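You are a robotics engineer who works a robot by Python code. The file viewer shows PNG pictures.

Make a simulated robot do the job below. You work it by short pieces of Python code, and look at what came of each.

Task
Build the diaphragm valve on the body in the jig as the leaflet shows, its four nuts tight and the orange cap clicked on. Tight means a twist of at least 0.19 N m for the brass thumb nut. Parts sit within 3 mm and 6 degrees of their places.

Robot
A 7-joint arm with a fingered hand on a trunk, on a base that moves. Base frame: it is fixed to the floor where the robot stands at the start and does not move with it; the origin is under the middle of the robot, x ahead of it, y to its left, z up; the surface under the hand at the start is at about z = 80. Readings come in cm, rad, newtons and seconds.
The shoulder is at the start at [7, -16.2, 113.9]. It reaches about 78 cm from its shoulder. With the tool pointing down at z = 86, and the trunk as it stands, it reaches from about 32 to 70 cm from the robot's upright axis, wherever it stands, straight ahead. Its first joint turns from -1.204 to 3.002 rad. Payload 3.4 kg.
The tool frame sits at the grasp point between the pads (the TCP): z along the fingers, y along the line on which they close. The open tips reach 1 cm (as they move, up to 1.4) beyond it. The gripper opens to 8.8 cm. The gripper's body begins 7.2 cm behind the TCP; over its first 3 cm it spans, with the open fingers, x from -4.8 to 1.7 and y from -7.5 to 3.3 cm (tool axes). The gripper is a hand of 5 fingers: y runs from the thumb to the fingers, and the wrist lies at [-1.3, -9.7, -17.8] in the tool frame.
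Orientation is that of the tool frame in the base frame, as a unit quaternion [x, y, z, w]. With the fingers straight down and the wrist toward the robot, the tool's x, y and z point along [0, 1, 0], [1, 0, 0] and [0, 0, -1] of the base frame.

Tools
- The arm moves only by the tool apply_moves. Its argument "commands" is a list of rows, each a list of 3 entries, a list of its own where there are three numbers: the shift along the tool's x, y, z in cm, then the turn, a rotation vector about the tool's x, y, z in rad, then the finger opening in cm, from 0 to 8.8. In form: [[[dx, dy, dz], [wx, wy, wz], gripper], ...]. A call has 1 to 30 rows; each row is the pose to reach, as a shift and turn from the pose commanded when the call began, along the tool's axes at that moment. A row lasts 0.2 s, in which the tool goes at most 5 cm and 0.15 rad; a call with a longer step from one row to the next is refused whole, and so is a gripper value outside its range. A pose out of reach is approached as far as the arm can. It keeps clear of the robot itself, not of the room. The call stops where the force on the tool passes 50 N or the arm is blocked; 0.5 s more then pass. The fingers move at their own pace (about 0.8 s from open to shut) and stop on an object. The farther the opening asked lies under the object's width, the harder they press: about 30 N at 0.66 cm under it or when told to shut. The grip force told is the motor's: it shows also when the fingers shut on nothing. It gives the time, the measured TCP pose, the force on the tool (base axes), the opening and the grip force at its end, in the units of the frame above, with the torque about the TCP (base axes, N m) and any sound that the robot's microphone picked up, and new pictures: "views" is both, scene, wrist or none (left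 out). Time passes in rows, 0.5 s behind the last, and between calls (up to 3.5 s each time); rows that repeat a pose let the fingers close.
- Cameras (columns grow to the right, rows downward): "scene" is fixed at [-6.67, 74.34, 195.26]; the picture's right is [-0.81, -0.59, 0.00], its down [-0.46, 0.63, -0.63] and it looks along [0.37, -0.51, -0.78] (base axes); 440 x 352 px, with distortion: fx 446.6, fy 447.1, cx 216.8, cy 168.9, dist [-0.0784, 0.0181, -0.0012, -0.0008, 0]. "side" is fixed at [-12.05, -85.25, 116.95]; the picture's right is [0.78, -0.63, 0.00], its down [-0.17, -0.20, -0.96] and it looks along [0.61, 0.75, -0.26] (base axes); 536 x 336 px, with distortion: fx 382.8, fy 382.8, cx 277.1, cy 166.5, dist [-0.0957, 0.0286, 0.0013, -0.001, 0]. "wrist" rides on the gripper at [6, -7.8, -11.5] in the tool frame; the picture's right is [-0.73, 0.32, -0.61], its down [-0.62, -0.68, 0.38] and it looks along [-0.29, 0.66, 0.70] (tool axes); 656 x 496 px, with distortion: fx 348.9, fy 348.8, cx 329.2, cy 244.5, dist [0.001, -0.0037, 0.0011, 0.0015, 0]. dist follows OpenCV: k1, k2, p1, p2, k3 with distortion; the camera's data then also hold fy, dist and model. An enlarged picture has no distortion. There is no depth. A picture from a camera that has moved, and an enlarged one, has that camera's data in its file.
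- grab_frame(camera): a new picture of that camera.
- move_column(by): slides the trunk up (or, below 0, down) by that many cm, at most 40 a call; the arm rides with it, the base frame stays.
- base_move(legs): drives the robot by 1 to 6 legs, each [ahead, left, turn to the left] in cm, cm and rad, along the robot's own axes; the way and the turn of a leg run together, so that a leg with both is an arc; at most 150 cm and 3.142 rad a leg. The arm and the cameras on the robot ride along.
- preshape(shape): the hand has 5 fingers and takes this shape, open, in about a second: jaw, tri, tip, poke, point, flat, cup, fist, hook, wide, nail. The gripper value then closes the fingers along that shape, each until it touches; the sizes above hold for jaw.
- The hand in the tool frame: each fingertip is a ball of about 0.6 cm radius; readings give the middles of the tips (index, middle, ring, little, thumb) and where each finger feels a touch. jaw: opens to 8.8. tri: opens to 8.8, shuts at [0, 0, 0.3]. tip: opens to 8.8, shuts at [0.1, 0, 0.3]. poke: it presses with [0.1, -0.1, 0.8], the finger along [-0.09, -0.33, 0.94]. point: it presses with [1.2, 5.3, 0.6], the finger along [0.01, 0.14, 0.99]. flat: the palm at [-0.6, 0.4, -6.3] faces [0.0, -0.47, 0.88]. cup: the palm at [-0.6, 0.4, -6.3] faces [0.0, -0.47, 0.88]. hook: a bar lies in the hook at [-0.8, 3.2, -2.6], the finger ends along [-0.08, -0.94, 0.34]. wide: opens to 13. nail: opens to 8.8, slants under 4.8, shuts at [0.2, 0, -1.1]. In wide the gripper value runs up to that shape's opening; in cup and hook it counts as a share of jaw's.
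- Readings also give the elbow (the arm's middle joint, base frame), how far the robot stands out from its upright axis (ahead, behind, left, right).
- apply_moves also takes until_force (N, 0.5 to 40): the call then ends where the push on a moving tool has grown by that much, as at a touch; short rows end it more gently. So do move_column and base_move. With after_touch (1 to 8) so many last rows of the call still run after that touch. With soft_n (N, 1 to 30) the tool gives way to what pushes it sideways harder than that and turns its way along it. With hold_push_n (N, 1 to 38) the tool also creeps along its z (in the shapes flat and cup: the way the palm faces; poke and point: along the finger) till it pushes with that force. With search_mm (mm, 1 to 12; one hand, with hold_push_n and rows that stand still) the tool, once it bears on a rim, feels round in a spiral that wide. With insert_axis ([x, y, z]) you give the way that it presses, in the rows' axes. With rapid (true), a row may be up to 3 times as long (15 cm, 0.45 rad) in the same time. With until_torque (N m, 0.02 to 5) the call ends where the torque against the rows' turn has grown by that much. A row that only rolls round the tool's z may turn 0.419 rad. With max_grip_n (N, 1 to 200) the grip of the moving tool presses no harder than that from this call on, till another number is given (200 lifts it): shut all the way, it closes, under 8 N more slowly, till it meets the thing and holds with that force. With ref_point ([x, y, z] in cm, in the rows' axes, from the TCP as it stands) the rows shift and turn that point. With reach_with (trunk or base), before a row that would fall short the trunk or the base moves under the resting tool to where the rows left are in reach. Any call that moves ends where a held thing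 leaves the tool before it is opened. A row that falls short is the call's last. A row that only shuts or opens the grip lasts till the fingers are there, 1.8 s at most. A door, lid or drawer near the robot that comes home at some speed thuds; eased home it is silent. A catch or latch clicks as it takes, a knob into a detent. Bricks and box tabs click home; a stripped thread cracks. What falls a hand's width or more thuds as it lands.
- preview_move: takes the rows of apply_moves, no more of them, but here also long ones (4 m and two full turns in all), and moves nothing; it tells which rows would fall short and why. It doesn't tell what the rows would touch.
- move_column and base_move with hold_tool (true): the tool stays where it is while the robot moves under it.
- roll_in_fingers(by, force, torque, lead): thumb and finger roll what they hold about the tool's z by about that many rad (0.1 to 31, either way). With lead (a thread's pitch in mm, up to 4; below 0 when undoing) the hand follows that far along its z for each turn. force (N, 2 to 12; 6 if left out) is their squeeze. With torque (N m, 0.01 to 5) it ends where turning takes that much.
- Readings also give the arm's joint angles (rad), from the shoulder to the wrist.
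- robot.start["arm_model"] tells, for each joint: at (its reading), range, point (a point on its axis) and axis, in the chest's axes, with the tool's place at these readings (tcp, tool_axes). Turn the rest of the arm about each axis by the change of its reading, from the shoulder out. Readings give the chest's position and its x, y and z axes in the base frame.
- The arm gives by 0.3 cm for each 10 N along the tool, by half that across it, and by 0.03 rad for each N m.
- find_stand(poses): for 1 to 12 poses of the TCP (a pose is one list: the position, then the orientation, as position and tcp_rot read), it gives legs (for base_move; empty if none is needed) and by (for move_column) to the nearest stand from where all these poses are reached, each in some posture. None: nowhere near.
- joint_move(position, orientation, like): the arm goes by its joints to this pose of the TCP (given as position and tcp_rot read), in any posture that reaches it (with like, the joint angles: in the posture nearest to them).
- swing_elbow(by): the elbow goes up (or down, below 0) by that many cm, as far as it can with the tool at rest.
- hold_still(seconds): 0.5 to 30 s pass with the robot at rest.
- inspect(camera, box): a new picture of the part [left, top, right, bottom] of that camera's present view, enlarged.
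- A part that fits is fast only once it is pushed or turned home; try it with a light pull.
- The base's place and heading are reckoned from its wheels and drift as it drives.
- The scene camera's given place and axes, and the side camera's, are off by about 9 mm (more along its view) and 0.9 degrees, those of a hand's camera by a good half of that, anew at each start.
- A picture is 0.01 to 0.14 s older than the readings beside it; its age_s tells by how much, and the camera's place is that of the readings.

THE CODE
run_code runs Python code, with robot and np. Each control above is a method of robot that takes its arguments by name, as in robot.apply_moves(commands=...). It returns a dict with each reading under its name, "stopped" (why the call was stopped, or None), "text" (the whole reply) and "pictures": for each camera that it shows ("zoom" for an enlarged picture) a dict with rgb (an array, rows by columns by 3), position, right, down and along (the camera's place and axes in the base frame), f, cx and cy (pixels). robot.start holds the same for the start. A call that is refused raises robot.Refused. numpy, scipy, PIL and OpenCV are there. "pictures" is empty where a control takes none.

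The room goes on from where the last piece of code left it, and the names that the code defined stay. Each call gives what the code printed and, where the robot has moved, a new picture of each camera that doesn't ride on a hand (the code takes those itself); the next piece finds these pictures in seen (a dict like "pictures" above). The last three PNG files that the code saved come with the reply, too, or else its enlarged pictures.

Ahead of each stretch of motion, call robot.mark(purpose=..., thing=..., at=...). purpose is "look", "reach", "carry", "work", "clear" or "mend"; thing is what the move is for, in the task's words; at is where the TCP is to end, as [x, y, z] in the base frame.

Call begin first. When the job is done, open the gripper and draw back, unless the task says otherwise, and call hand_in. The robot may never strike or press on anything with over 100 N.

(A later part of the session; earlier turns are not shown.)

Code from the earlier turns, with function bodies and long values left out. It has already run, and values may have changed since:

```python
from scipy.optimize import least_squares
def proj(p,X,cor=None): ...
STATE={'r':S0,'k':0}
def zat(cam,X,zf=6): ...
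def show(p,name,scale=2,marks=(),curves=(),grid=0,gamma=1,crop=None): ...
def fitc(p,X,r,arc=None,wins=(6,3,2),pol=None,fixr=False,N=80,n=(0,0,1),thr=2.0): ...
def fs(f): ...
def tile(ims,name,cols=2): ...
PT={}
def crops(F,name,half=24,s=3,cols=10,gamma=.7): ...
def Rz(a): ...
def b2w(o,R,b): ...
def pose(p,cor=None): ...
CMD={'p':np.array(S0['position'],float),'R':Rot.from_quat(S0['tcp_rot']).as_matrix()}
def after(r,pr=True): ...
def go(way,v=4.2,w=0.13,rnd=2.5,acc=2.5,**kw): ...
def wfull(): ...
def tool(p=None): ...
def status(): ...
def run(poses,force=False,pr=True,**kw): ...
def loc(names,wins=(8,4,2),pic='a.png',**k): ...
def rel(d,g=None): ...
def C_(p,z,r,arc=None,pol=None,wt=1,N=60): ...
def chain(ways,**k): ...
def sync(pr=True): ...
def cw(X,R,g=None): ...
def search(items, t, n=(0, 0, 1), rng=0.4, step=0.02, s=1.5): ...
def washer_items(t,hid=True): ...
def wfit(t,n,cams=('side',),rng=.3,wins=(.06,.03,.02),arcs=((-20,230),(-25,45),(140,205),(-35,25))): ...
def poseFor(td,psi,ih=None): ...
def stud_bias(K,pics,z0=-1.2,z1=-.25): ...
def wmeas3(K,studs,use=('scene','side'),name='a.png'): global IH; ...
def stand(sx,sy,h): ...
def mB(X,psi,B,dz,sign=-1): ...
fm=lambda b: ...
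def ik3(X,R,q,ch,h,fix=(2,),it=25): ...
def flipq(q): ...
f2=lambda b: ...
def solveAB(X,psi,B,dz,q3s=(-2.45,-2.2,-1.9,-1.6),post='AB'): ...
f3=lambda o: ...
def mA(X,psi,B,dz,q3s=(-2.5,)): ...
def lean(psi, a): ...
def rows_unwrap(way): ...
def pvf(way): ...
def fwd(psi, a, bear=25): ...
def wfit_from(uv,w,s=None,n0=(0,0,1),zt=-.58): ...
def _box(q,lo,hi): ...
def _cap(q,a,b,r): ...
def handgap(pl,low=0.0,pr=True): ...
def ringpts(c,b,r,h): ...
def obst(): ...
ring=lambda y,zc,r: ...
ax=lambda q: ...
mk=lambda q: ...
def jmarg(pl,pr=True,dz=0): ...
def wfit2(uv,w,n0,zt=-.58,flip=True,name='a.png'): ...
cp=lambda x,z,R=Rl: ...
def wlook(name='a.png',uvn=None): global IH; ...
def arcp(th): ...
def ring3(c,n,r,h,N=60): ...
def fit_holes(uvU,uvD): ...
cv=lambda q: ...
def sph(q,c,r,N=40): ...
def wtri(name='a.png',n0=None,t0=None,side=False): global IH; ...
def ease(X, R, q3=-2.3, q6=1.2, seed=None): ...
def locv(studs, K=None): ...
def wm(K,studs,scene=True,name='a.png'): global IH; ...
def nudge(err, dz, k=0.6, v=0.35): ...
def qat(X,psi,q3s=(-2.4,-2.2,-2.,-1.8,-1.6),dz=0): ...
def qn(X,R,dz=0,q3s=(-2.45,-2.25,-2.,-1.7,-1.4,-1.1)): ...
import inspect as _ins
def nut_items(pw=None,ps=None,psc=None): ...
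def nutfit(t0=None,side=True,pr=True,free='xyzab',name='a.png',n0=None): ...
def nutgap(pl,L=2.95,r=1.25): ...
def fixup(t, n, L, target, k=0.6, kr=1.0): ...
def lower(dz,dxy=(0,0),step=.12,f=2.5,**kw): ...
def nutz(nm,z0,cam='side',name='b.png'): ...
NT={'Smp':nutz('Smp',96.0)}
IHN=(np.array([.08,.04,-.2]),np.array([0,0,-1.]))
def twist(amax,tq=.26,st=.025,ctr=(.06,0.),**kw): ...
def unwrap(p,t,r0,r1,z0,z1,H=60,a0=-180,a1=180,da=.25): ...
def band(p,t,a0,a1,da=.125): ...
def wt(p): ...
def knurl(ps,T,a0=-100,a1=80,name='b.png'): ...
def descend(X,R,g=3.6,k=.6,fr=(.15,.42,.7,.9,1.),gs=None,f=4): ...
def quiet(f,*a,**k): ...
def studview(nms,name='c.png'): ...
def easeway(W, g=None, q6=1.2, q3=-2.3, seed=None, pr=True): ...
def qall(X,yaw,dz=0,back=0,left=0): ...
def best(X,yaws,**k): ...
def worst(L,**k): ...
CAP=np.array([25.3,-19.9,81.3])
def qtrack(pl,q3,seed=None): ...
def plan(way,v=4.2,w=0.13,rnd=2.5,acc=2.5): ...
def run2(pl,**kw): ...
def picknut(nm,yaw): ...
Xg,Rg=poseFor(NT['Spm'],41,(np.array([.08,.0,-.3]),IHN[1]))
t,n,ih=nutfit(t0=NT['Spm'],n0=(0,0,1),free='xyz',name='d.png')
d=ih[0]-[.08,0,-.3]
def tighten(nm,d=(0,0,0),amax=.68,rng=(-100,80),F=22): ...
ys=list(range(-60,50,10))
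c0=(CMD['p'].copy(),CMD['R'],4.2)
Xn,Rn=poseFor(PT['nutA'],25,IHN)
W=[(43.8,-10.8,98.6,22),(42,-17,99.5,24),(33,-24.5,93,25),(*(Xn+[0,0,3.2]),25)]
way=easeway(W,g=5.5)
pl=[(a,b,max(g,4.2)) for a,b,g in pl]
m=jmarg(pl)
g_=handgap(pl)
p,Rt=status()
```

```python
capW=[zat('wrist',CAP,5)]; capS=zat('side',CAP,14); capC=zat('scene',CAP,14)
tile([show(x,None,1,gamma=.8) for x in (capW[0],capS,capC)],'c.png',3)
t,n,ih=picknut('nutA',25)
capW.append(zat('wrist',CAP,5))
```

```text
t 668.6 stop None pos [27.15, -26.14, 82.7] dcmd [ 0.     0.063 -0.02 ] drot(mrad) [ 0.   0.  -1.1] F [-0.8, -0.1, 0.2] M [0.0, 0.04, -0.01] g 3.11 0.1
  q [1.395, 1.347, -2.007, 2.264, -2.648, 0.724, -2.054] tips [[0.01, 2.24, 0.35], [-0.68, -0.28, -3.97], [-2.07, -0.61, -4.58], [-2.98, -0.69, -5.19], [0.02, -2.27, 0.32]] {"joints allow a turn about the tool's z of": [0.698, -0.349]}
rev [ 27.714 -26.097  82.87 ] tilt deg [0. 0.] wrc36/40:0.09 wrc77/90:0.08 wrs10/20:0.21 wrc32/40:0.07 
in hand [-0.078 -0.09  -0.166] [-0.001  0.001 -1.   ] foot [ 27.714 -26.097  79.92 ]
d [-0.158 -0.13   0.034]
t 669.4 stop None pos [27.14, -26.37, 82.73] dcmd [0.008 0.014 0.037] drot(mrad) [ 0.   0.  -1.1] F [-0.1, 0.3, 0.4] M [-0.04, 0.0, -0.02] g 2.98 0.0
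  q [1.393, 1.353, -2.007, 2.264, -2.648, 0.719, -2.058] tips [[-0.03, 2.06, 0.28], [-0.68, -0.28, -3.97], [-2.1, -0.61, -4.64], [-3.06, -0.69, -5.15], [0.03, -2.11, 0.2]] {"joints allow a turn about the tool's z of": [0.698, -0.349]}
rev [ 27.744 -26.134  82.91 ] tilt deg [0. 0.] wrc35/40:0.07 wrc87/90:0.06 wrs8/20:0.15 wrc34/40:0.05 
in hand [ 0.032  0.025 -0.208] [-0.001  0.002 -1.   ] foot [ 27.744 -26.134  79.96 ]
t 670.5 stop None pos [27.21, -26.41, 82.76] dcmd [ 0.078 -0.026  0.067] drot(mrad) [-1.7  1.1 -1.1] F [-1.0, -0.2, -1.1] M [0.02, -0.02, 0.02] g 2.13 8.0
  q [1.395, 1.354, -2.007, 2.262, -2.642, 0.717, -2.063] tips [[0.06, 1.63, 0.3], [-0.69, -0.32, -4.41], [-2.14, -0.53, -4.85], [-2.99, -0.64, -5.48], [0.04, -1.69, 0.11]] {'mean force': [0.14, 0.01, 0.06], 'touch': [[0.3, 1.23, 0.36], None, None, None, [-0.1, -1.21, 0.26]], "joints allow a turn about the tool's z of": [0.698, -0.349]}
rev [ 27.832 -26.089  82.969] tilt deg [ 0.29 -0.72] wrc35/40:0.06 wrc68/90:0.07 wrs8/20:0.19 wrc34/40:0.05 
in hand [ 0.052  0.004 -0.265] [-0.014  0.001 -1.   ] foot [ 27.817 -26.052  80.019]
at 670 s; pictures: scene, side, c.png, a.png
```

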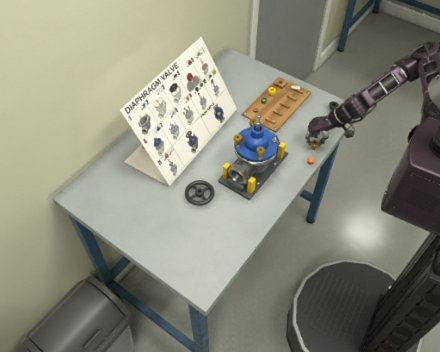

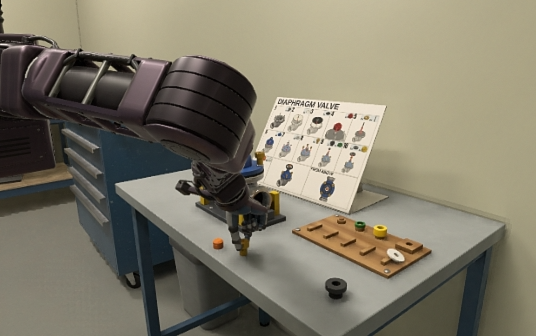

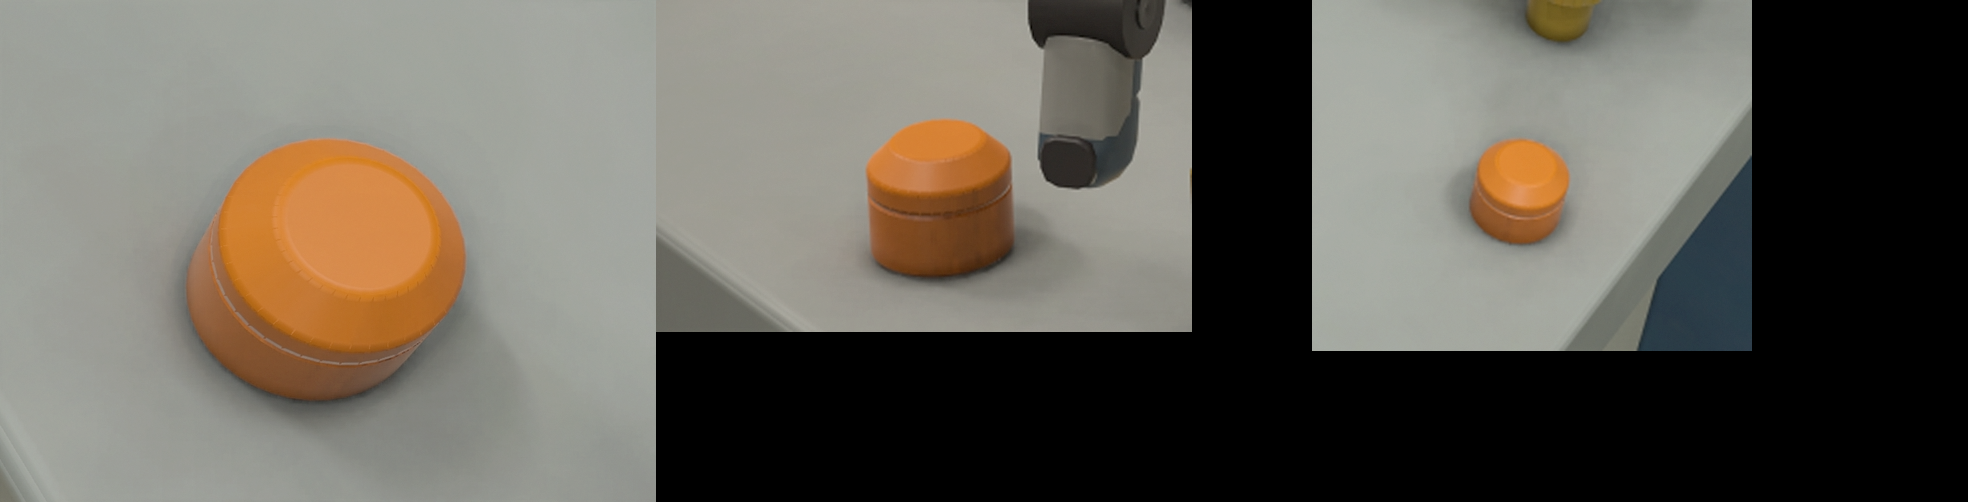

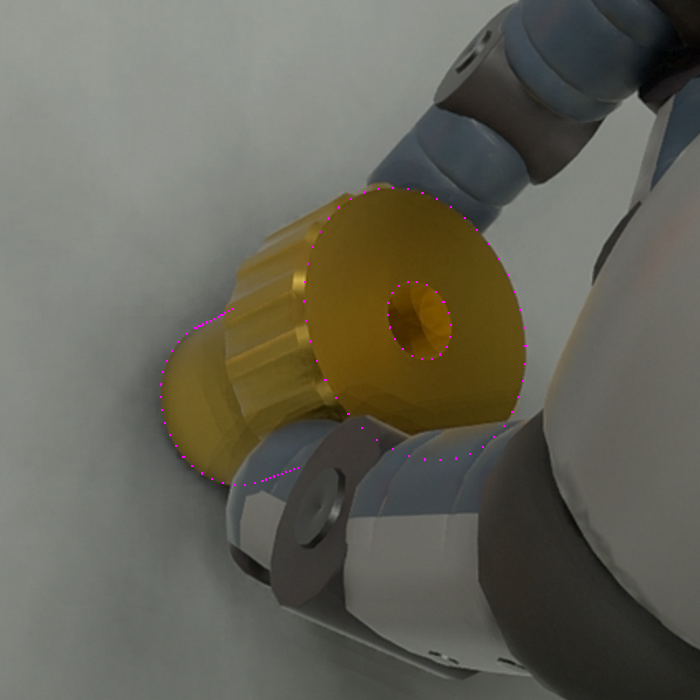

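```python
IH=(ih[0]+[.02,.04,.03],np.array([-.008,.015,-1.]))
Xh,Rh=poseFor(PT['Smm']+[0,0,2.95+.75],-27)
W=[(28.6,-24.5,90,24),(31.5,-18.5,97.5,12),(34.6,-12.2,100.3,-18)]
way=easeway(W)+[cw(Xh+[0,0,1.2],Rh),cw(Xh,Rh)]; way=[(CMD['p']+[0,0,2.5],CMD['R'],0.)]+way
pl=chain([(way,dict(v=3.0,w=.12,rnd=2.2,acc=3.5))]); print(len(pl)); m=jmarg(pl); print(handgap(pl,low=3.0)); print(nutgap(pl)); print(pvf(pl))
c=cw(*poseFor(PT['Smm']+[0,0,1.55],-27)); tw=[(c[0],Rz(-a)@c[1],1.5) for a in (0,.2,.4,.6,.8)]; print(handgap(tw,low=.6)); jmarg(pl+tw)
```

```text
ease [ 28.6 -24.5  90.   24. ] tilt 0.0 q [ 1.91  1.33 -2.3   2.37 -2.39  0.82 -2.09] 0.0 m 0.15 4
ease [ 31.5 -18.5  97.5  12. ] tilt 0.0 q [ 2.17  0.98 -2.3   2.37 -2.19  1.03 -1.66] 0.0 m 0.15 4
ease [ 34.6 -12.2 100.3 -18. ] tilt 0.3 q [ 2.25  0.48 -2.3   2.15 -1.88  1.2  -1.05] 0.0 m 0.21 6
15
jm 0.24/4 0.21/4 0.17/4 0.14/4 0.12/4 0.12/4 0.13/4 0.16/4 0.19/4 0.23/4 0.22/6 0.27/6 0.24/6 0.22/6 0.21/6 q [ 2.22  0.3  -2.37  2.06 -1.82  1.2  -0.85]
7.2fi 7.0fi 6.5fi 6.7fi 5.5ti 5.5ti 5.4ti 4.3ti 3.7ti 3.7ti 3.8ti 2.8ti 1.7ti 1.1ti 0.8ti | min (np.float64(0.8339149122945289), 'tips', array([ 35.2, -10.6,  97.9]))
0.8339149122945289
[21.  20.9 20.1 18.9 17.1 15.2 13.3 11.6 10.   8.5  6.9  5.5  4.5  4.   4. ]
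ok
0.8ti 1.1ti 1.1ti 0.9ti 0.4ti | min (np.float64(0.40647332119742946), 'tips', array([ 35.2, -10.6,  95.8]))
0.40647332119742946
jm 0.24/4 0.21/4 0.17/4 0.14/4 0.12/4 0.12/4 0.13/4 0.16/4 0.19/4 0.23/4 0.22/6 0.27/6 0.24/6 0.22/6 0.21/6 0.20/6 0.23/6 0.18/6 0.11/6 0.05/6 q [ 2.14  0.05 -2.45  1.71 -1.28  1.37 -0.47]
at 670 s; pictures: scene, side
```

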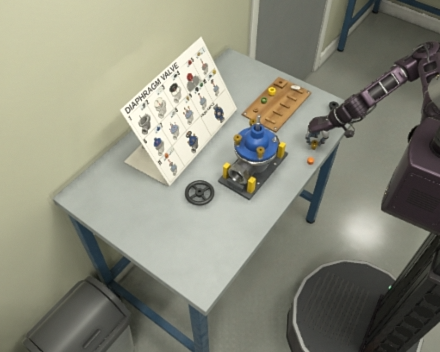

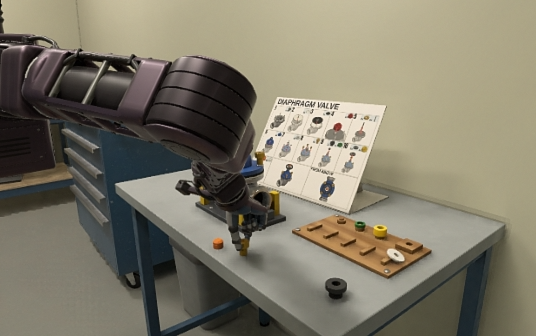

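```python
robot.mark(purpose='carry',thing='brass thumb nut',at=[float(v) for v in cw(Xh,Rh)[0]])
r=run2(pl,max_grip_n=8)
show(wfull(),'b.png',1.3,gamma=.8)
status(); t,n,ih=nutfit(); print('err',t-2.95*n-PT['Smm']); studview(['Smm'])
```

```text
t 674.7 stop None pos [34.97, -10.87, 97.89] dcmd [ 0.097  0.095 -0.011] drot(mrad) [2.1 2.3 2. ] F [0.9, -0.4, -0.5] M [0.03, 0.01, -0.03] g 2.07 7.7
  q [2.1, 0.398, -2.201, 2.061, -1.878, 1.374, -0.913] tips [[0.03, 1.59, 0.34], [-0.73, -0.16, -4.92], [-2.15, -0.44, -5.56], [-3.09, -0.53, -5.89], [0.22, -1.54, 0.23]] {'touch': [[0.05, 1.26, 0.34], None, None, None, [-0.06, -1.21, 0.19]], "joints allow a turn about the tool's z of": [1.047, -1.222]}
true [ 35.268 -10.623  97.787] true-cmd [ 0.021  0.016 -0.114] rot [0.2 2.3 0.3] true-read [-0.075 -0.08  -0.103]
rev [ 35.358 -10.576  98.03 ] tilt deg [-0.01  0.29] wrc32/40:0.06 wrc70/90:0.06 wrs10/20:0.04 wrc38/40:0.08 
in hand [ 0.081  0.062 -0.243] [-0.004  0.011 -1.   ] foot [ 35.359 -10.591  95.08 ]
err [0.042 0.001 0.644]
at 675 s; pictures: scene, side, b.png, a.png, c.png
```

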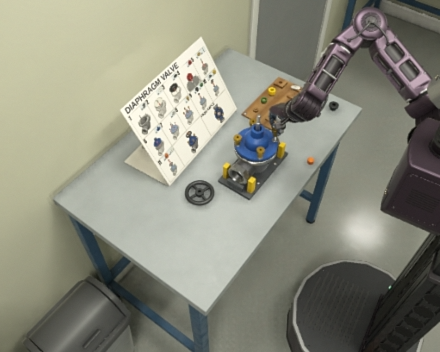

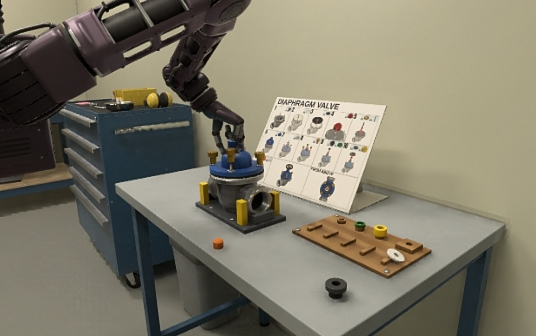

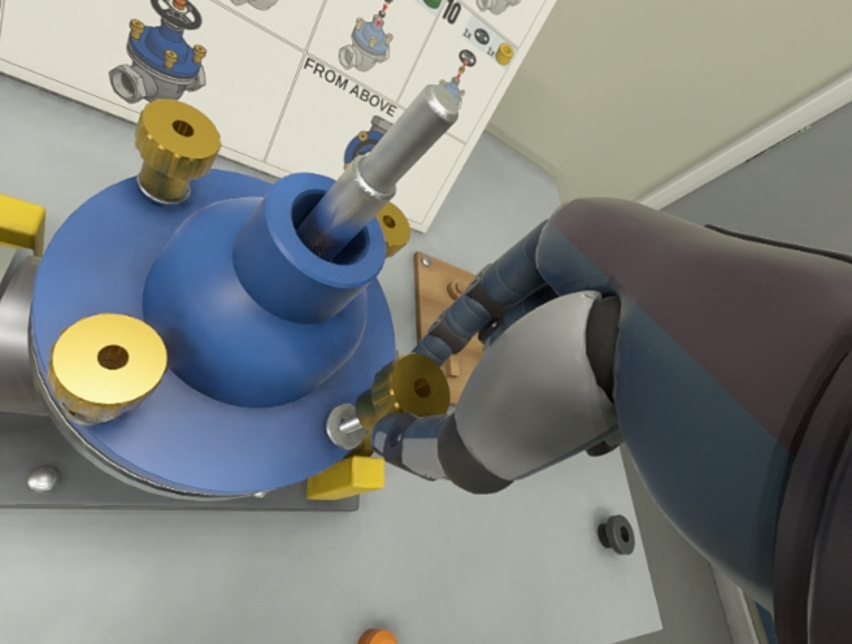

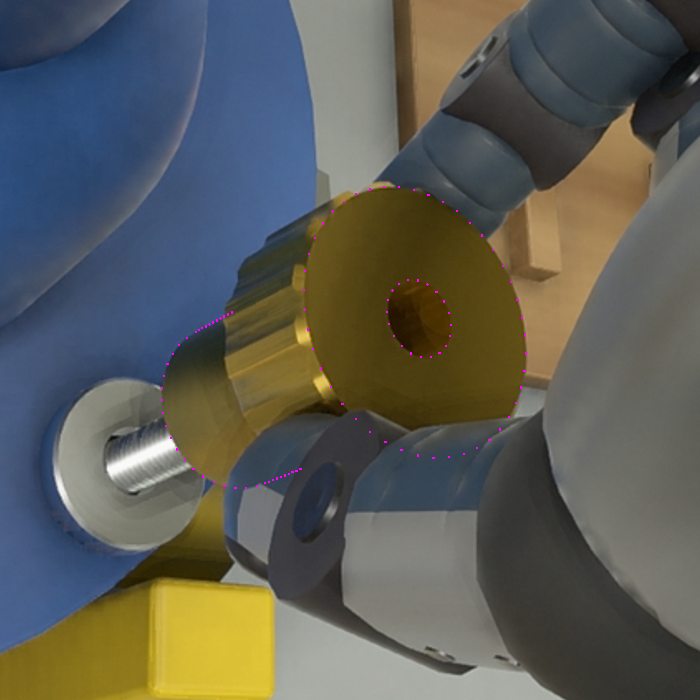

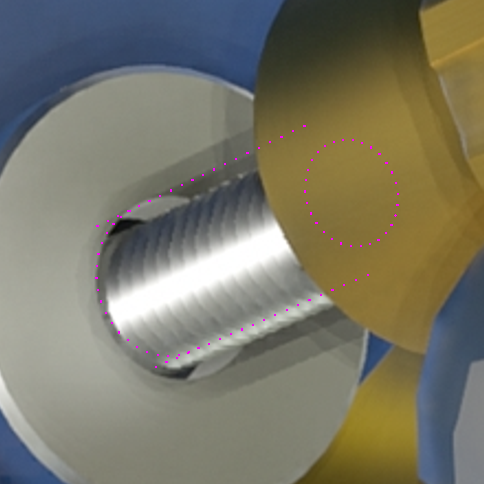

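```python
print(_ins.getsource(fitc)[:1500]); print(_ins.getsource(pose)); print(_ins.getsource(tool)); 
ZN=96.03
def vshift(nms=('Smp','Spp','Spm'),neck=True,pic='b.png',prior=.15):
    # apparent shift (world) of the valve in the present hand picture, from the nuts' holes and the neck's mouth
    O=[];F=[]
    for nm in nms:
        X=np.r_[PT[nm][:2],ZN]; uv=proj(wfull(),X)
        if not(15<uv[0]<641 and 15<uv[1]<481): continue
        pw=zat('wrist',X,6); it=[C_(pw,0,.339,N=60)]; X1=search(it,X,rng=.35,step=.015)
        f=fitc(pw,X1,.339,wins=(5,3,2),pol=None,fixr=True); F.append(f); print(nm,fs(f),f['X']-X)
        if f['n']>45: O.append((pw,f['X'],X))
    if neck:
        X=PT['neck']; pw=zat('wrist',X,4); f=fitc(pw,X,1.318,wins=(10,5,3,2),pol=None,arc=[(-110,110)],fixr=True); print('neck',fs(f),f['X']-X)
        if f['n']>55: O.append((pw,f['X'],X))
    def res(d):
        return np.concatenate([(proj(pw,X+d)-proj(pw,Xa))*np.linalg.norm(X-pose(pw)[0])/pw['f']/.015 for pw,Xa,X in O]+[d/prior])
    s=least_squares(res,np.zeros(3),loss='soft_l1'); print('valve shift',s.x,'res',np.round(res(s.x)[:-3]*.015,3))
    if pic and F: crops(F,pic,half=45,s=3,cols=4)
    return s.x
dv=vshift(); print('err',t-2.95*n-PT['Smm']-dv)
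```

```text
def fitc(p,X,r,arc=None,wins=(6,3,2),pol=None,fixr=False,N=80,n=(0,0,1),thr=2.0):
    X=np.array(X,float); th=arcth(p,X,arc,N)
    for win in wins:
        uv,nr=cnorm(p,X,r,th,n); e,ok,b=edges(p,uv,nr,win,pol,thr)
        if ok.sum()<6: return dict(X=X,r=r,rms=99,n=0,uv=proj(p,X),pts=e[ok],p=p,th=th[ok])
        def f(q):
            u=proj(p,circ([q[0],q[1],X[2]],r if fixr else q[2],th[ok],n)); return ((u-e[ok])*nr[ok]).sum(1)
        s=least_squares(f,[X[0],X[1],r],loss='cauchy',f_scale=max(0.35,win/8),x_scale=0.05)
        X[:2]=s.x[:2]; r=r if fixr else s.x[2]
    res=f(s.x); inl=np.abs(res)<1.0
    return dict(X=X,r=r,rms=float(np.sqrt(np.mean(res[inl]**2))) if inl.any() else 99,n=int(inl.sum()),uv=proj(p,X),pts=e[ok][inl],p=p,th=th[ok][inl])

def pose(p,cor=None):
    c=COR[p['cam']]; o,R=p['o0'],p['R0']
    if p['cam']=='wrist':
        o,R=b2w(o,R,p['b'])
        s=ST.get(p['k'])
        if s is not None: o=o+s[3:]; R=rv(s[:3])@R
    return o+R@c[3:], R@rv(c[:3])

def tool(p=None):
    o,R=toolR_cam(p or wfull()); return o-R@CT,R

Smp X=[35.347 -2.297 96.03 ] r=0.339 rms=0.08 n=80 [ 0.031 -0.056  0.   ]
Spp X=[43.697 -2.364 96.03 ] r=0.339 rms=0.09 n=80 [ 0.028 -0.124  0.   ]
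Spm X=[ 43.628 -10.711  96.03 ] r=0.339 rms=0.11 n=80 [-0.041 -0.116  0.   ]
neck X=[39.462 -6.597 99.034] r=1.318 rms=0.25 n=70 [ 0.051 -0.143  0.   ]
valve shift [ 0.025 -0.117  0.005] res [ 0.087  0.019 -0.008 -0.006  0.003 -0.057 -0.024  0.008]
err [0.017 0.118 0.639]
at 675 s; pictures: b.png
```

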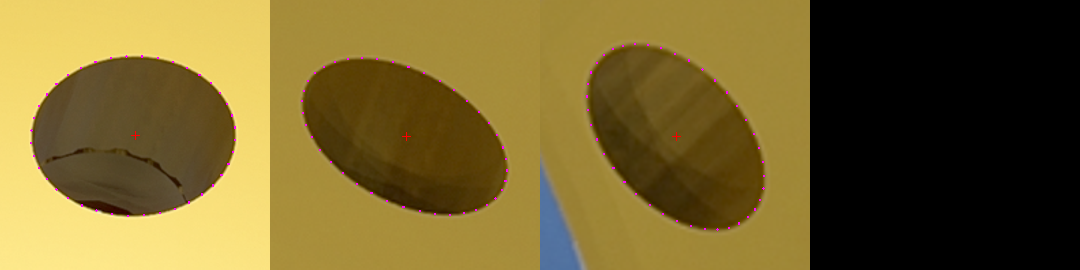

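```python
def vshift(nms=('Smp','Spp','Spm'),neck=True,pic=None,prior=.15,at=None):
    O=[];F=[]; C=np.r_[PT['neck'][:2],0]
    for nm in nms:
        X=np.r_[PT[nm][:2],ZN]; uv=proj(wfull(),X)
        if not(15<uv[0]<641 and 15<uv[1]<481): continue
        pw=zat('wrist',X,6); it=[C_(pw,0,.339,N=60)]; X1=search(it,X,rng=.35,step=.015)
        f=fitc(pw,X1,.339,wins=(5,3,2),pol=None,fixr=True); F.append(f); print(nm,f['n'],np.round(f['X']-X,3)[:2],end=' | ')
        if f['n']>50: O.append((pw,f['X'],X))
    if neck:
        X=PT['neck']; pw=zat('wrist',X,4); f=fitc(pw,X,1.318,wins=(10,5,3,2),pol=None,arc=[(-110,110)],fixr=True); print('neck',f['n'],np.round(f['X']-X,3)[:2])
        if f['n']>55: O.append((pw,f['X'],X))
    sh=lambda d,X:d[:3]+np.cross([0,0,d[3]],X-C)
    def res(d):
        return np.concatenate([(proj(pw,X+sh(d,X))-proj(pw,Xa))*np.linalg.norm(X-pose(pw)[0])/pw['f']/.015 for pw,Xa,X in O]+[d[:3]/prior,[(d[3]+.006)/.005]])
    s=least_squares(res,np.zeros(4),loss='soft_l1',x_scale=[1,1,1,.1]); print('valve shift',np.round(s.x,3),'res',np.round(res(s.x)[:-4]*.015,3))
    if pic and F: crops(F,pic,half=45,s=3,cols=4)
    return sh(s.x,C if at is None else at)
dv=vshift(at=PT['Smm']); print('err',t-2.95*n-PT['Smm']-dv)
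c=fixup(t,n,2.95,PT['Smm']+dv+[0,0,.2],k=.7,kr=.5); print(c[0]-CMD['p'])
r=go([c],v=.4,w=.03,acc=1.5)
status(); t,n,ih=nutfit(); dv=vshift(at=PT['Smm']); e=t-2.95*n-PT['Smm']-dv; print('err',e)
if np.hypot(*e[:2])<.16:
    r=lower(e[2]+1.32,-.7*e[:2],f=3.5)
    if r['stopped']: sync()
    status(); t,n,ih=nutfit(); dv=vshift(at=PT['Smm']); e=t-2.95*n-PT['Smm']-dv; print('err',e); print(nutz('Smm',96.44))
```

```text
Smp 80 [ 0.031 -0.056] | Spp 80 [ 0.028 -0.124] | Spm 80 [-0.041 -0.116] | neck 69 [ 0.051 -0.143]
valve shift [-0.004 -0.09   0.007 -0.008] res [ 0.005  0.001  0.001 -0.007  0.009 -0.007 -0.05   0.021]
err [0.077 0.06  0.637]
[-0.071 -0.061 -0.471]
t 675.5 stop None pos [34.79, -10.99, 97.42] dcmd [-0.012  0.036 -0.009] drot(mrad) [-0.5  2.3  2. ] F [0.5, -0.8, -1.1] M [-0.02, 0.01, 0.03] g 2.14 7.6
  q [2.133, 0.367, -2.262, 2.065, -1.869, 1.316, -0.885] tips [[0.03, 1.59, 0.34], [-0.73, -0.16, -4.92], [-2.15, -0.44, -5.56], [-3.09, -0.53, -5.89], [0.22, -1.54, 0.23]] {'touch': [[0.04, 1.37, 0.33], None, None, None, [-0.14, -1.21, 0.2]], "joints allow a turn about the tool's z of": [1.047, -1.222]}
true [ 35.274 -10.666  97.327] true-cmd [ 0.098  0.035 -0.102] rot [-3.3  4.   2. ] true-read [ 0.11  -0.    -0.093]
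rev [ 35.386 -10.599  97.582] tilt deg [0.63 0.13] wrc35/40:0.05 wrc67/90:0.06 wrs13/20:0.15 wrc32/40:0.08 
in hand [ 0.108  0.072 -0.255] [-0.004  0.021 -1.   ] foot [ 35.353 -10.605  94.632]
Smp 80 [ 0.06  -0.047] | Spp 80 [ 0.038 -0.104] | Spm 80 [-0.011 -0.085] | neck 68 [ 0.085 -0.121]
valve shift [ 0.038 -0.077 -0.013 -0.006] res [ 0.004  0.001  0.002 -0.011  0.008 -0.004 -0.05   0.028]
err [0.025 0.037 0.209]
t 678.7 stop stopped in row 13: the force on the tool changed by as much as was asked; the commanded pose now lies on the row's line, as far along as the tool got pos [34.77, -11.01, 96.28] dcmd [-0.014  0.042  0.027] drot(mrad) [-0.5  2.3  2. ] F [0.2, 0.8, 0.7] M [0.03, 0.03, -0.01] g 2.06 8.2
  q [2.149, 0.325, -2.328, 2.065, -1.876, 1.253, -0.84] tips [[0.03, 1.59, 0.34], [-0.73, -0.16, -4.92], [-2.15, -0.44, -5.56], [-3.09, -0.53, -5.89], [0.22, -1.54, 0.23]] {'touch': [[0.02, 1.3, 0.28], None, None, None, [-0.02, -1.14, 0.2]], "joints allow a turn about the tool's z of": [1.222, -1.222], 'stopped in row 13': "the force on the tool changed by as much as was asked; the commanded pose now lies on the row's line, as far along as the tool got"}
sync [ 0.015  0.002 -0.062] [-0.9  1.5 -0.4] 0.012 18
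true [ 35.192 -10.852  96.272] true-cmd [ 0.018 -0.127  0.081] rot [-1.6  2.3  1.5] true-read [ 0.048 -0.166 -0.008]
rev [ 35.297 -10.773  96.526] tilt deg [ 0.16 -0.06] wrc36/40:0.09 wrc68/90:0.07 wrs8/20:0.32 wrc35/40:0.06 
in hand [ 0.116  0.061 -0.254] [-0.009  0.015 -1.   ] foot [ 35.289 -10.77   93.576]
Smp 74 [ 0.075 -0.194] | Spp 80 [ 0.118 -0.255] | Spm 47 [ 0.06  -0.299] | neck 24 [ 0.098 -0.188]
valve shift [ 0.021 -0.221  0.057 -0.007] res [ 0.    -0.    -0.001  0.   ]
err [-0.019  0.014 -0.918]
rev [ 35.316 -10.592  96.458] tilt deg [0. 0.] sis0/32:9.00 sic14/40:0.74 sic31/50:0.12 sis7/20:0.48 sic41/50:0.34 
[ 35.316 -10.592  96.458]
at 679 s; pictures: scene, side, a.png, b.png
```

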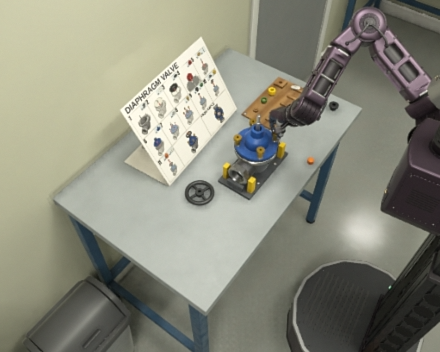

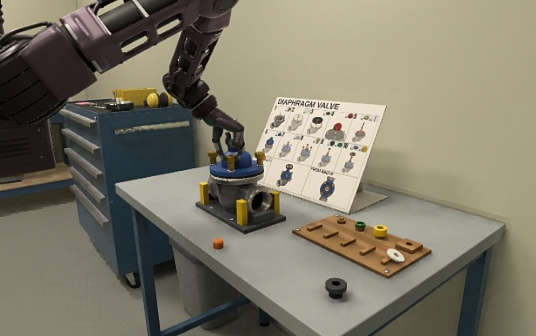

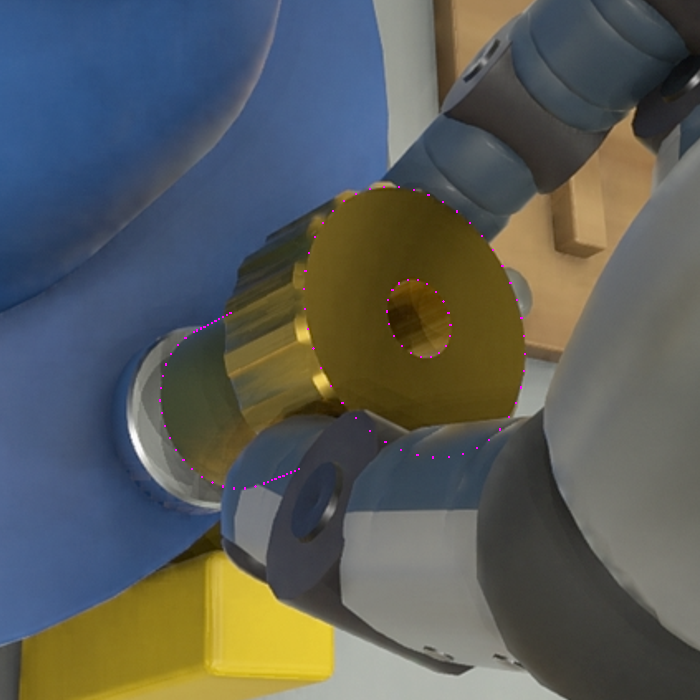

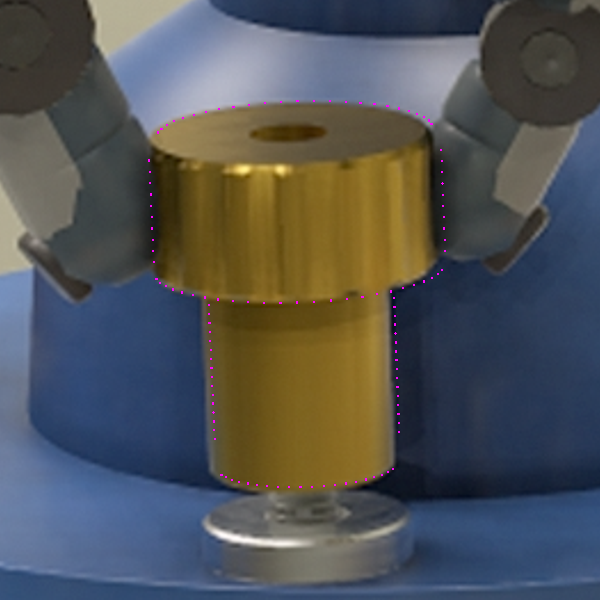

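```python
robot.mark(purpose='work',thing='brass thumb nut',at=[float(v) for v in CMD['p']+[0,0,-.45]])
r=robot.roll_in_fingers(by=24,force=7,lead=1.3,torque=.09); print(r['text']); after(r,False); sync()
p,Rt=status(); print('yaw',np.degrees(np.arctan2(Rt[1,1],Rt[0,1]))); NT['Smm']=np.r_[PT['Smm'][:2],96.0]
t,n,ih=nutfit(t0=NT['Smm'],n0=(0,0,1),free='xyz')
print(nutz('Smm',96.05))
```

```text
time: 755.0
position: [34.59, -11.03, 95.65]
tcp_rot: [0.954, 0.299, -0.002, 0.008]
wrist_force: [-0.2, 0.2, 0.2]
mean force: [-0.14, 0.05, -0.23]
moment: [0.02, 0.03, -0.01]
grip_width: 3.13
grasp_force: 0.0
shape: tip
fingertips: [[0.01, 2.06, 0.28], [-0.7, -0.28, -3.93], [-2.06, -0.52, -4.77], [-3.04, -0.76, -5.17], [-0.01, -2.05, 0.24]]
joint angles: [2.143, 0.148, -2.381, 1.878, -1.539, 1.34, -0.569]
elbow: [21.77, -22.12, 130.17]
trunk travel left (down, up): [-63.9, 30.1]
robot x, y, heading: [-14.05, -7.21, 0.099]
stands out: [51.3, 26.1, 26.1, 26.1]
chest position: [-13.78, -7.13, 115.29]
chest axes: [[0.9953, 0.0973, -0.0009], [-0.0973, 0.9953, 0.0009], [0.001, -0.0008, 1.0]]
fingers rolled: 22.427
strokes: 31
stopped: the twist at the wrist rose to the torque asked for
sync [-0.143  0.095 -0.605] [  -3.2   -2.8 -480.2] 0.013 18
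true [ 34.925 -10.736  95.473] true-cmd [-0.105 -0.104 -0.112] rot [1.1 3.8 0.3] true-read [-0.039 -0.027 -0.177]
yaw -54.51293652146343
rev [ 35.203 -10.699  95.988] tilt deg [0. 0.] wrc37/40:0.09 wrc77/90:0.14 wrs15/20:0.10 wrc18/40:0.66 
in hand [ 0.243  0.139 -0.515] [-0.01   0.014 -1.   ] foot [ 35.203 -10.699  93.038]
rev [ 35.316 -10.592  96.059] tilt deg [0. 0.] sis4/32:0.74 sic12/40:0.15 sic36/50:0.17 sis0/20:9.00 sic37/50:0.48 
[ 35.316 -10.592  96.059]
at 755 s; pictures: scene, side, a.png, b.png
```

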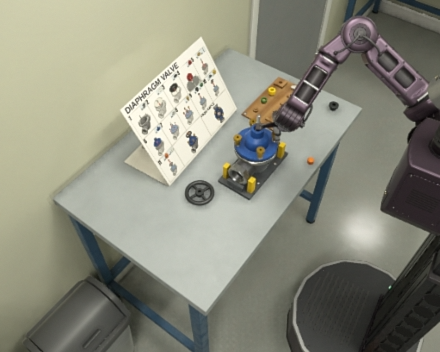

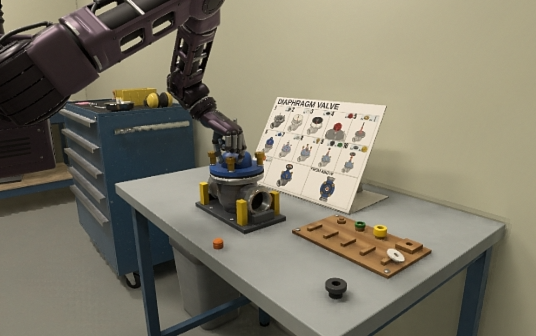

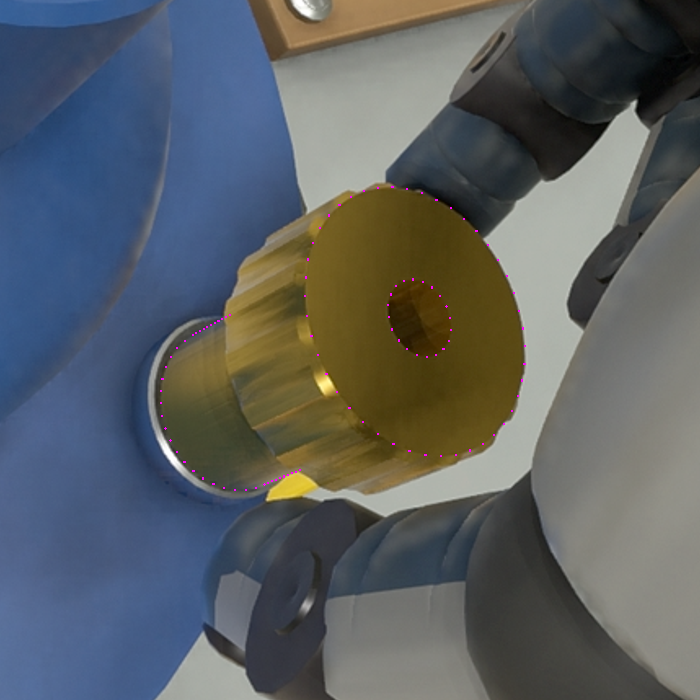

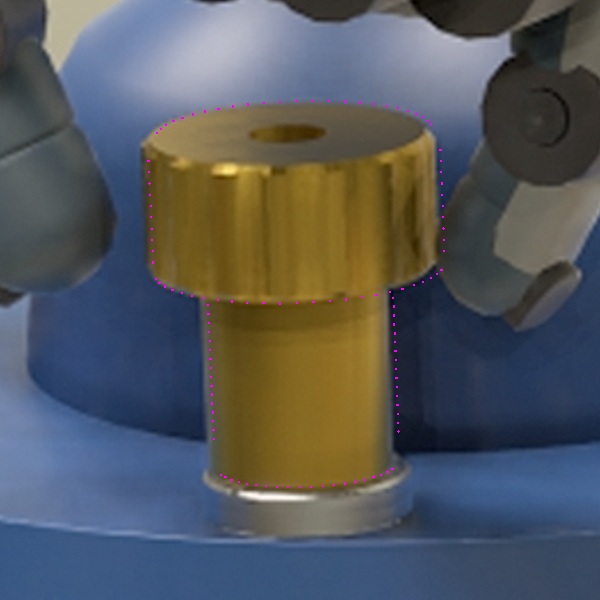

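```python
CMD['g']=3.1
cp_,_=b2w(CMD['p'],CMD['R'],STATE['b']); lag=p-cp_
Xg,Rg=poseFor(t+[0,0,.02],-30,(np.array([.08,.0,-.3]),IHN[1])); cg=cw(Xg-.5*lag,Rg,3.8)
pl=plan([cg],v=1,w=.14,acc=1.5); pl=[(a,b,min(3.8,3.5+.25*i)) for i,(a,b,g) in enumerate(pl)]; jmarg(pl)
robot.mark(purpose='reach',thing='brass thumb nut',at=[float(v) for v in cg[0]])
r=run2(pl)
r=after(robot.preshape(shape='tri'),False); CMD['g']=8.8
status(); t,n,ih=nutfit(t0=NT['Smm'],n0=(0,0,1),free='xyz',name='d.png'); d=ih[0]-[.08,0,-.3]; print(d)
assert np.abs(d).max()<.3
c=rel(d*[1,.7,.8],3.2); r=run([c])
t,n,ih=nutfit(t0=NT['Smm'],n0=(0,0,1),free='xyz',name='d.png'); d=ih[0]-[.08,0,-.3]; print(d)
assert np.abs(d).max()<.2
r=tighten('Smm',d*[.6,.4,.5],amax=.72,rng=(-10,170))
```

```text
jm 0.18/6 0.22/6 0.17/6 0.20/6 q [ 2.16  0.29 -2.37  2.05 -1.84  1.22 -0.79]
t 756.3 stop None pos [34.82, -11.18, 95.66] dcmd [-0.021 -0.139 -0.104] drot(mrad) [-3.5 -2.   0.5] F [-0.1, -0.4, 1.2] M [-0.01, -0.01, 0.0] g 3.82 0.0
  q [2.187, 0.264, -2.405, 2.051, -1.824, 1.18, -0.777] tips [[0.01, 2.53, 0.26], [-0.7, -0.28, -3.93], [-2.1, -0.61, -4.56], [-3.04, -0.76, -5.17], [-0.01, -2.64, 0.14]] {"joints allow a turn about the tool's z of": [1.047, -1.222]}
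true [ 35.189 -10.939  95.481] true-cmd [-0.027 -0.223 -0.283] rot [-3.4  3.1 -0.7] true-read [ 0.474 -0.248 -0.749]
rev [ 35.226 -10.711  96.034] tilt deg [0. 0.] wrc37/40:0.06 wrc75/90:0.25 wrs12/20:0.33 wrc16/40:1.01 
in hand [ 0.214 -0.083 -0.555] [-0.004 -0.001 -1.   ] foot [ 35.226 -10.711  93.084]
[ 0.134 -0.083 -0.255]
t 758.2 stop None pos [34.76, -10.92, 95.96] dcmd [-0.099 -0.024 -0.008] drot(mrad) [-2.7  0.7  0.5] F [-0.3, 0.4, 0.5] M [0.04, -0.01, -0.02] g 4.23 0.1
  q [2.192, 0.262, -2.4, 2.046, -1.815, 1.182, -0.782] tips [[0.69, 2.46, 0.31], [-0.67, 2.85, 0.34], [-2.1, -0.61, -4.56], [-3.04, -0.76, -5.17], [-0.06, -2.61, 0.35]] {"joints allow a turn about the tool's z of": [1.047, -1.222]}
rev [ 35.168 -10.569  95.983] tilt deg [0. 0.] wrc36/40:0.09 wrc76/90:0.21 wrs12/20:0.23 wrc17/40:0.97 
in hand [ 0.099  0.039 -0.227] [-0.002 -0.001 -1.   ] foot [ 35.168 -10.569  93.033]
[0.019 0.039 0.073]
t 760.3 stop None pos [34.8, -10.89, 95.93] dcmd [-0.078  0.004 -0.001] drot(mrad) [-1.7 -1.   0.5] F [1.4, 1.4, 0.1] M [0.0, -0.04, -0.04] g 1.53 19.0
  q [2.19, 0.262, -2.4, 2.046, -1.817, 1.182, -0.782] tips [[0.77, 1.26, 0.28], [-0.82, 1.44, 0.31], [-2.07, -0.59, -5.34], [-2.97, -0.62, -5.77], [0.08, -1.46, 0.2]] {'mean force': [0.69, 0.91, 0.25], 'touch': [[0.68, 0.99, 0.33], [-0.64, 1.03, 0.31], None, None, [-0.02, -1.22, 0.23]], "joints allow a turn about the tool's z of": [1.047, -1.222]}
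t 765.9 stop stopped in row 16: the torque grew by the amount asked; the commanded pose is now the measured one pos [34.94, -10.91, 95.94] dcmd [-0.1   0.13 -0.15] drot(mrad) [0. 0. 0.] F [1.1, 0.6, 0.0] M [0.03, -0.02, 0.19] g 1.47 22.2
  q [2.149, 0.11, -2.402, 1.792, -1.41, 1.351, -0.513] tips [[0.59, 1.31, 0.34], [-0.82, 1.44, 0.31], [-2.09, -0.42, -5.47], [-3.09, -0.48, -6.05], [0.08, -1.46, 0.2]] {'touch': [[0.43, 1.14, 0.31], [-0.61, 1.21, 0.26], None, None, [0.18, -1.1, 0.21]], "joints allow a turn about the tool's z of": [0.524, -1.92], 'stopped in row 16': 'the torque grew by the amount asked; the commanded pose is now the measured one'}
turned [ 0.004 -0.003 -0.596]
sync [-0.051  0.215 -0.175] [ 0.3 -0.7 -8.9] 0.016 18
rev [ 35.147 -10.548  96.   ] tilt deg [0. 0.] wrc39/40:0.08 wrc60/90:0.25 
rev [ 35.316 -10.701  96.   ] tilt deg [0. 0.] wrc37/40:0.15 wrc54/90:0.23 
rev [ 35.316 -10.592  96.032] tilt deg [0. 0.] sis7/32:0.86 sic2/40:0.32 sic40/50:0.30 sis3/20:0.14 sic30/50:0.44 
[ 35.316 -10.592  96.032]
at 766 s; pictures: scene, side, a.png, b.png, c.png
```

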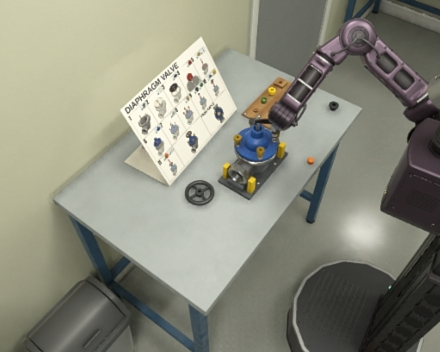

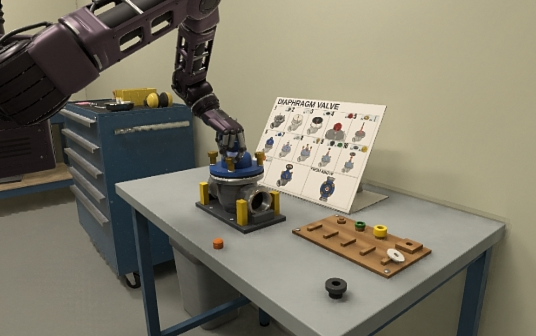

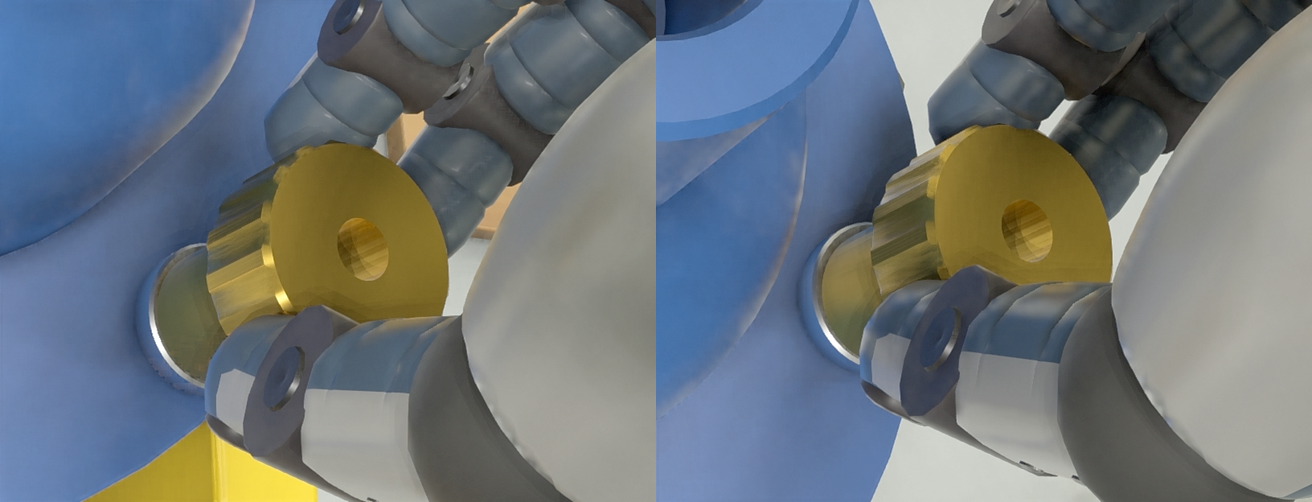

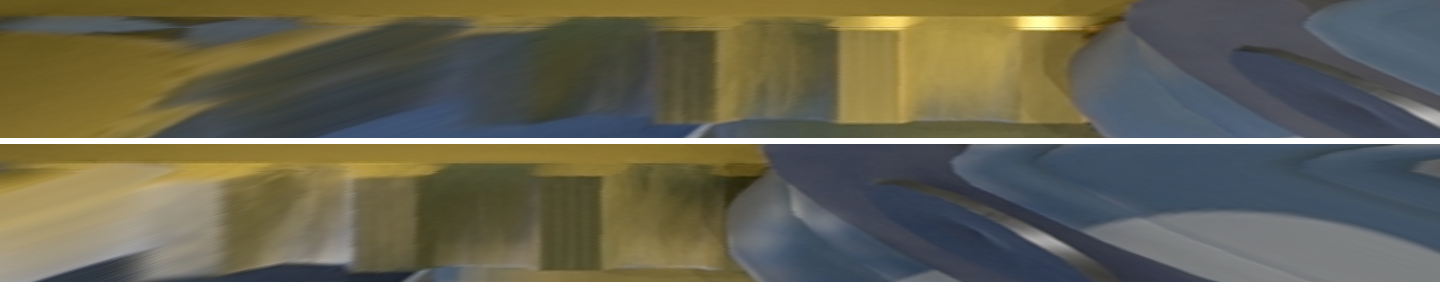

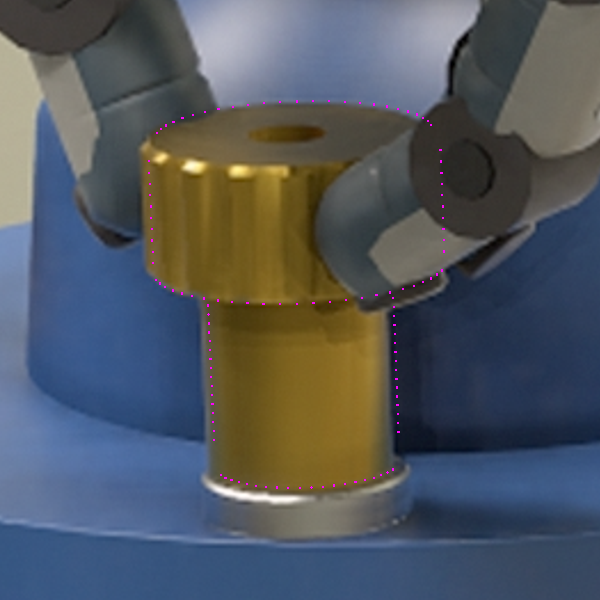

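```python
k1=zat('wrist',PT['Smm']+[0,0,.9],4)
r=twist(.28,tq=.1,st=.04,ctr=(.05,0))
if r['stopped']: sync()
k2=zat('wrist',PT['Smm']+[0,0,.9],4)
tile([show(x,None,1,gamma=.7) for x in (k1,k2)],'a.png',2); knurl([k1,k2],NT['Smm'],-40,140)
```

```text
t 768.6 stop stopped in row 7: the torque grew by the amount asked; the commanded pose is now the measured one pos [34.98, -10.92, 95.92] dcmd [-0.1   0.13 -0.15] drot(mrad) [0. 0. 0.] F [2.2, 1.3, 1.0] M [0.01, 0.0, 0.25] g 1.46 21.8
  q [2.124, 0.075, -2.41, 1.682, -1.269, 1.415, -0.428] tips [[0.87, 1.15, 0.38], [-0.66, 1.55, 0.26], [-2.09, -0.42, -5.47], [-3.09, -0.48, -6.05], [-0.17, -1.55, 0.23]] {'touch': [[0.67, 0.94, 0.33], [-0.52, 1.25, 0.27], None, None, [-0.09, -1.21, 0.19]], "joints allow a turn about the tool's z of": [0.349, -2.094], 'stopped in row 7': 'the torque grew by the amount asked; the commanded pose is now the measured one'}
turned [ 0.     0.001 -0.214]
sync [-0.072  0.19  -0.187] [-1.6 -2.9 -5.6] 0.015 17
rev [ 35.315 -10.701  96.   ] tilt deg [0. 0.] wrc37/40:0.13 wrc54/90:0.24 
rev [ 35.13  -10.676  96.   ] tilt deg [0. 0.] wrc36/40:0.15 wrc57/90:0.34
at 769 s; pictures: scene, side, a.png, b.png
```

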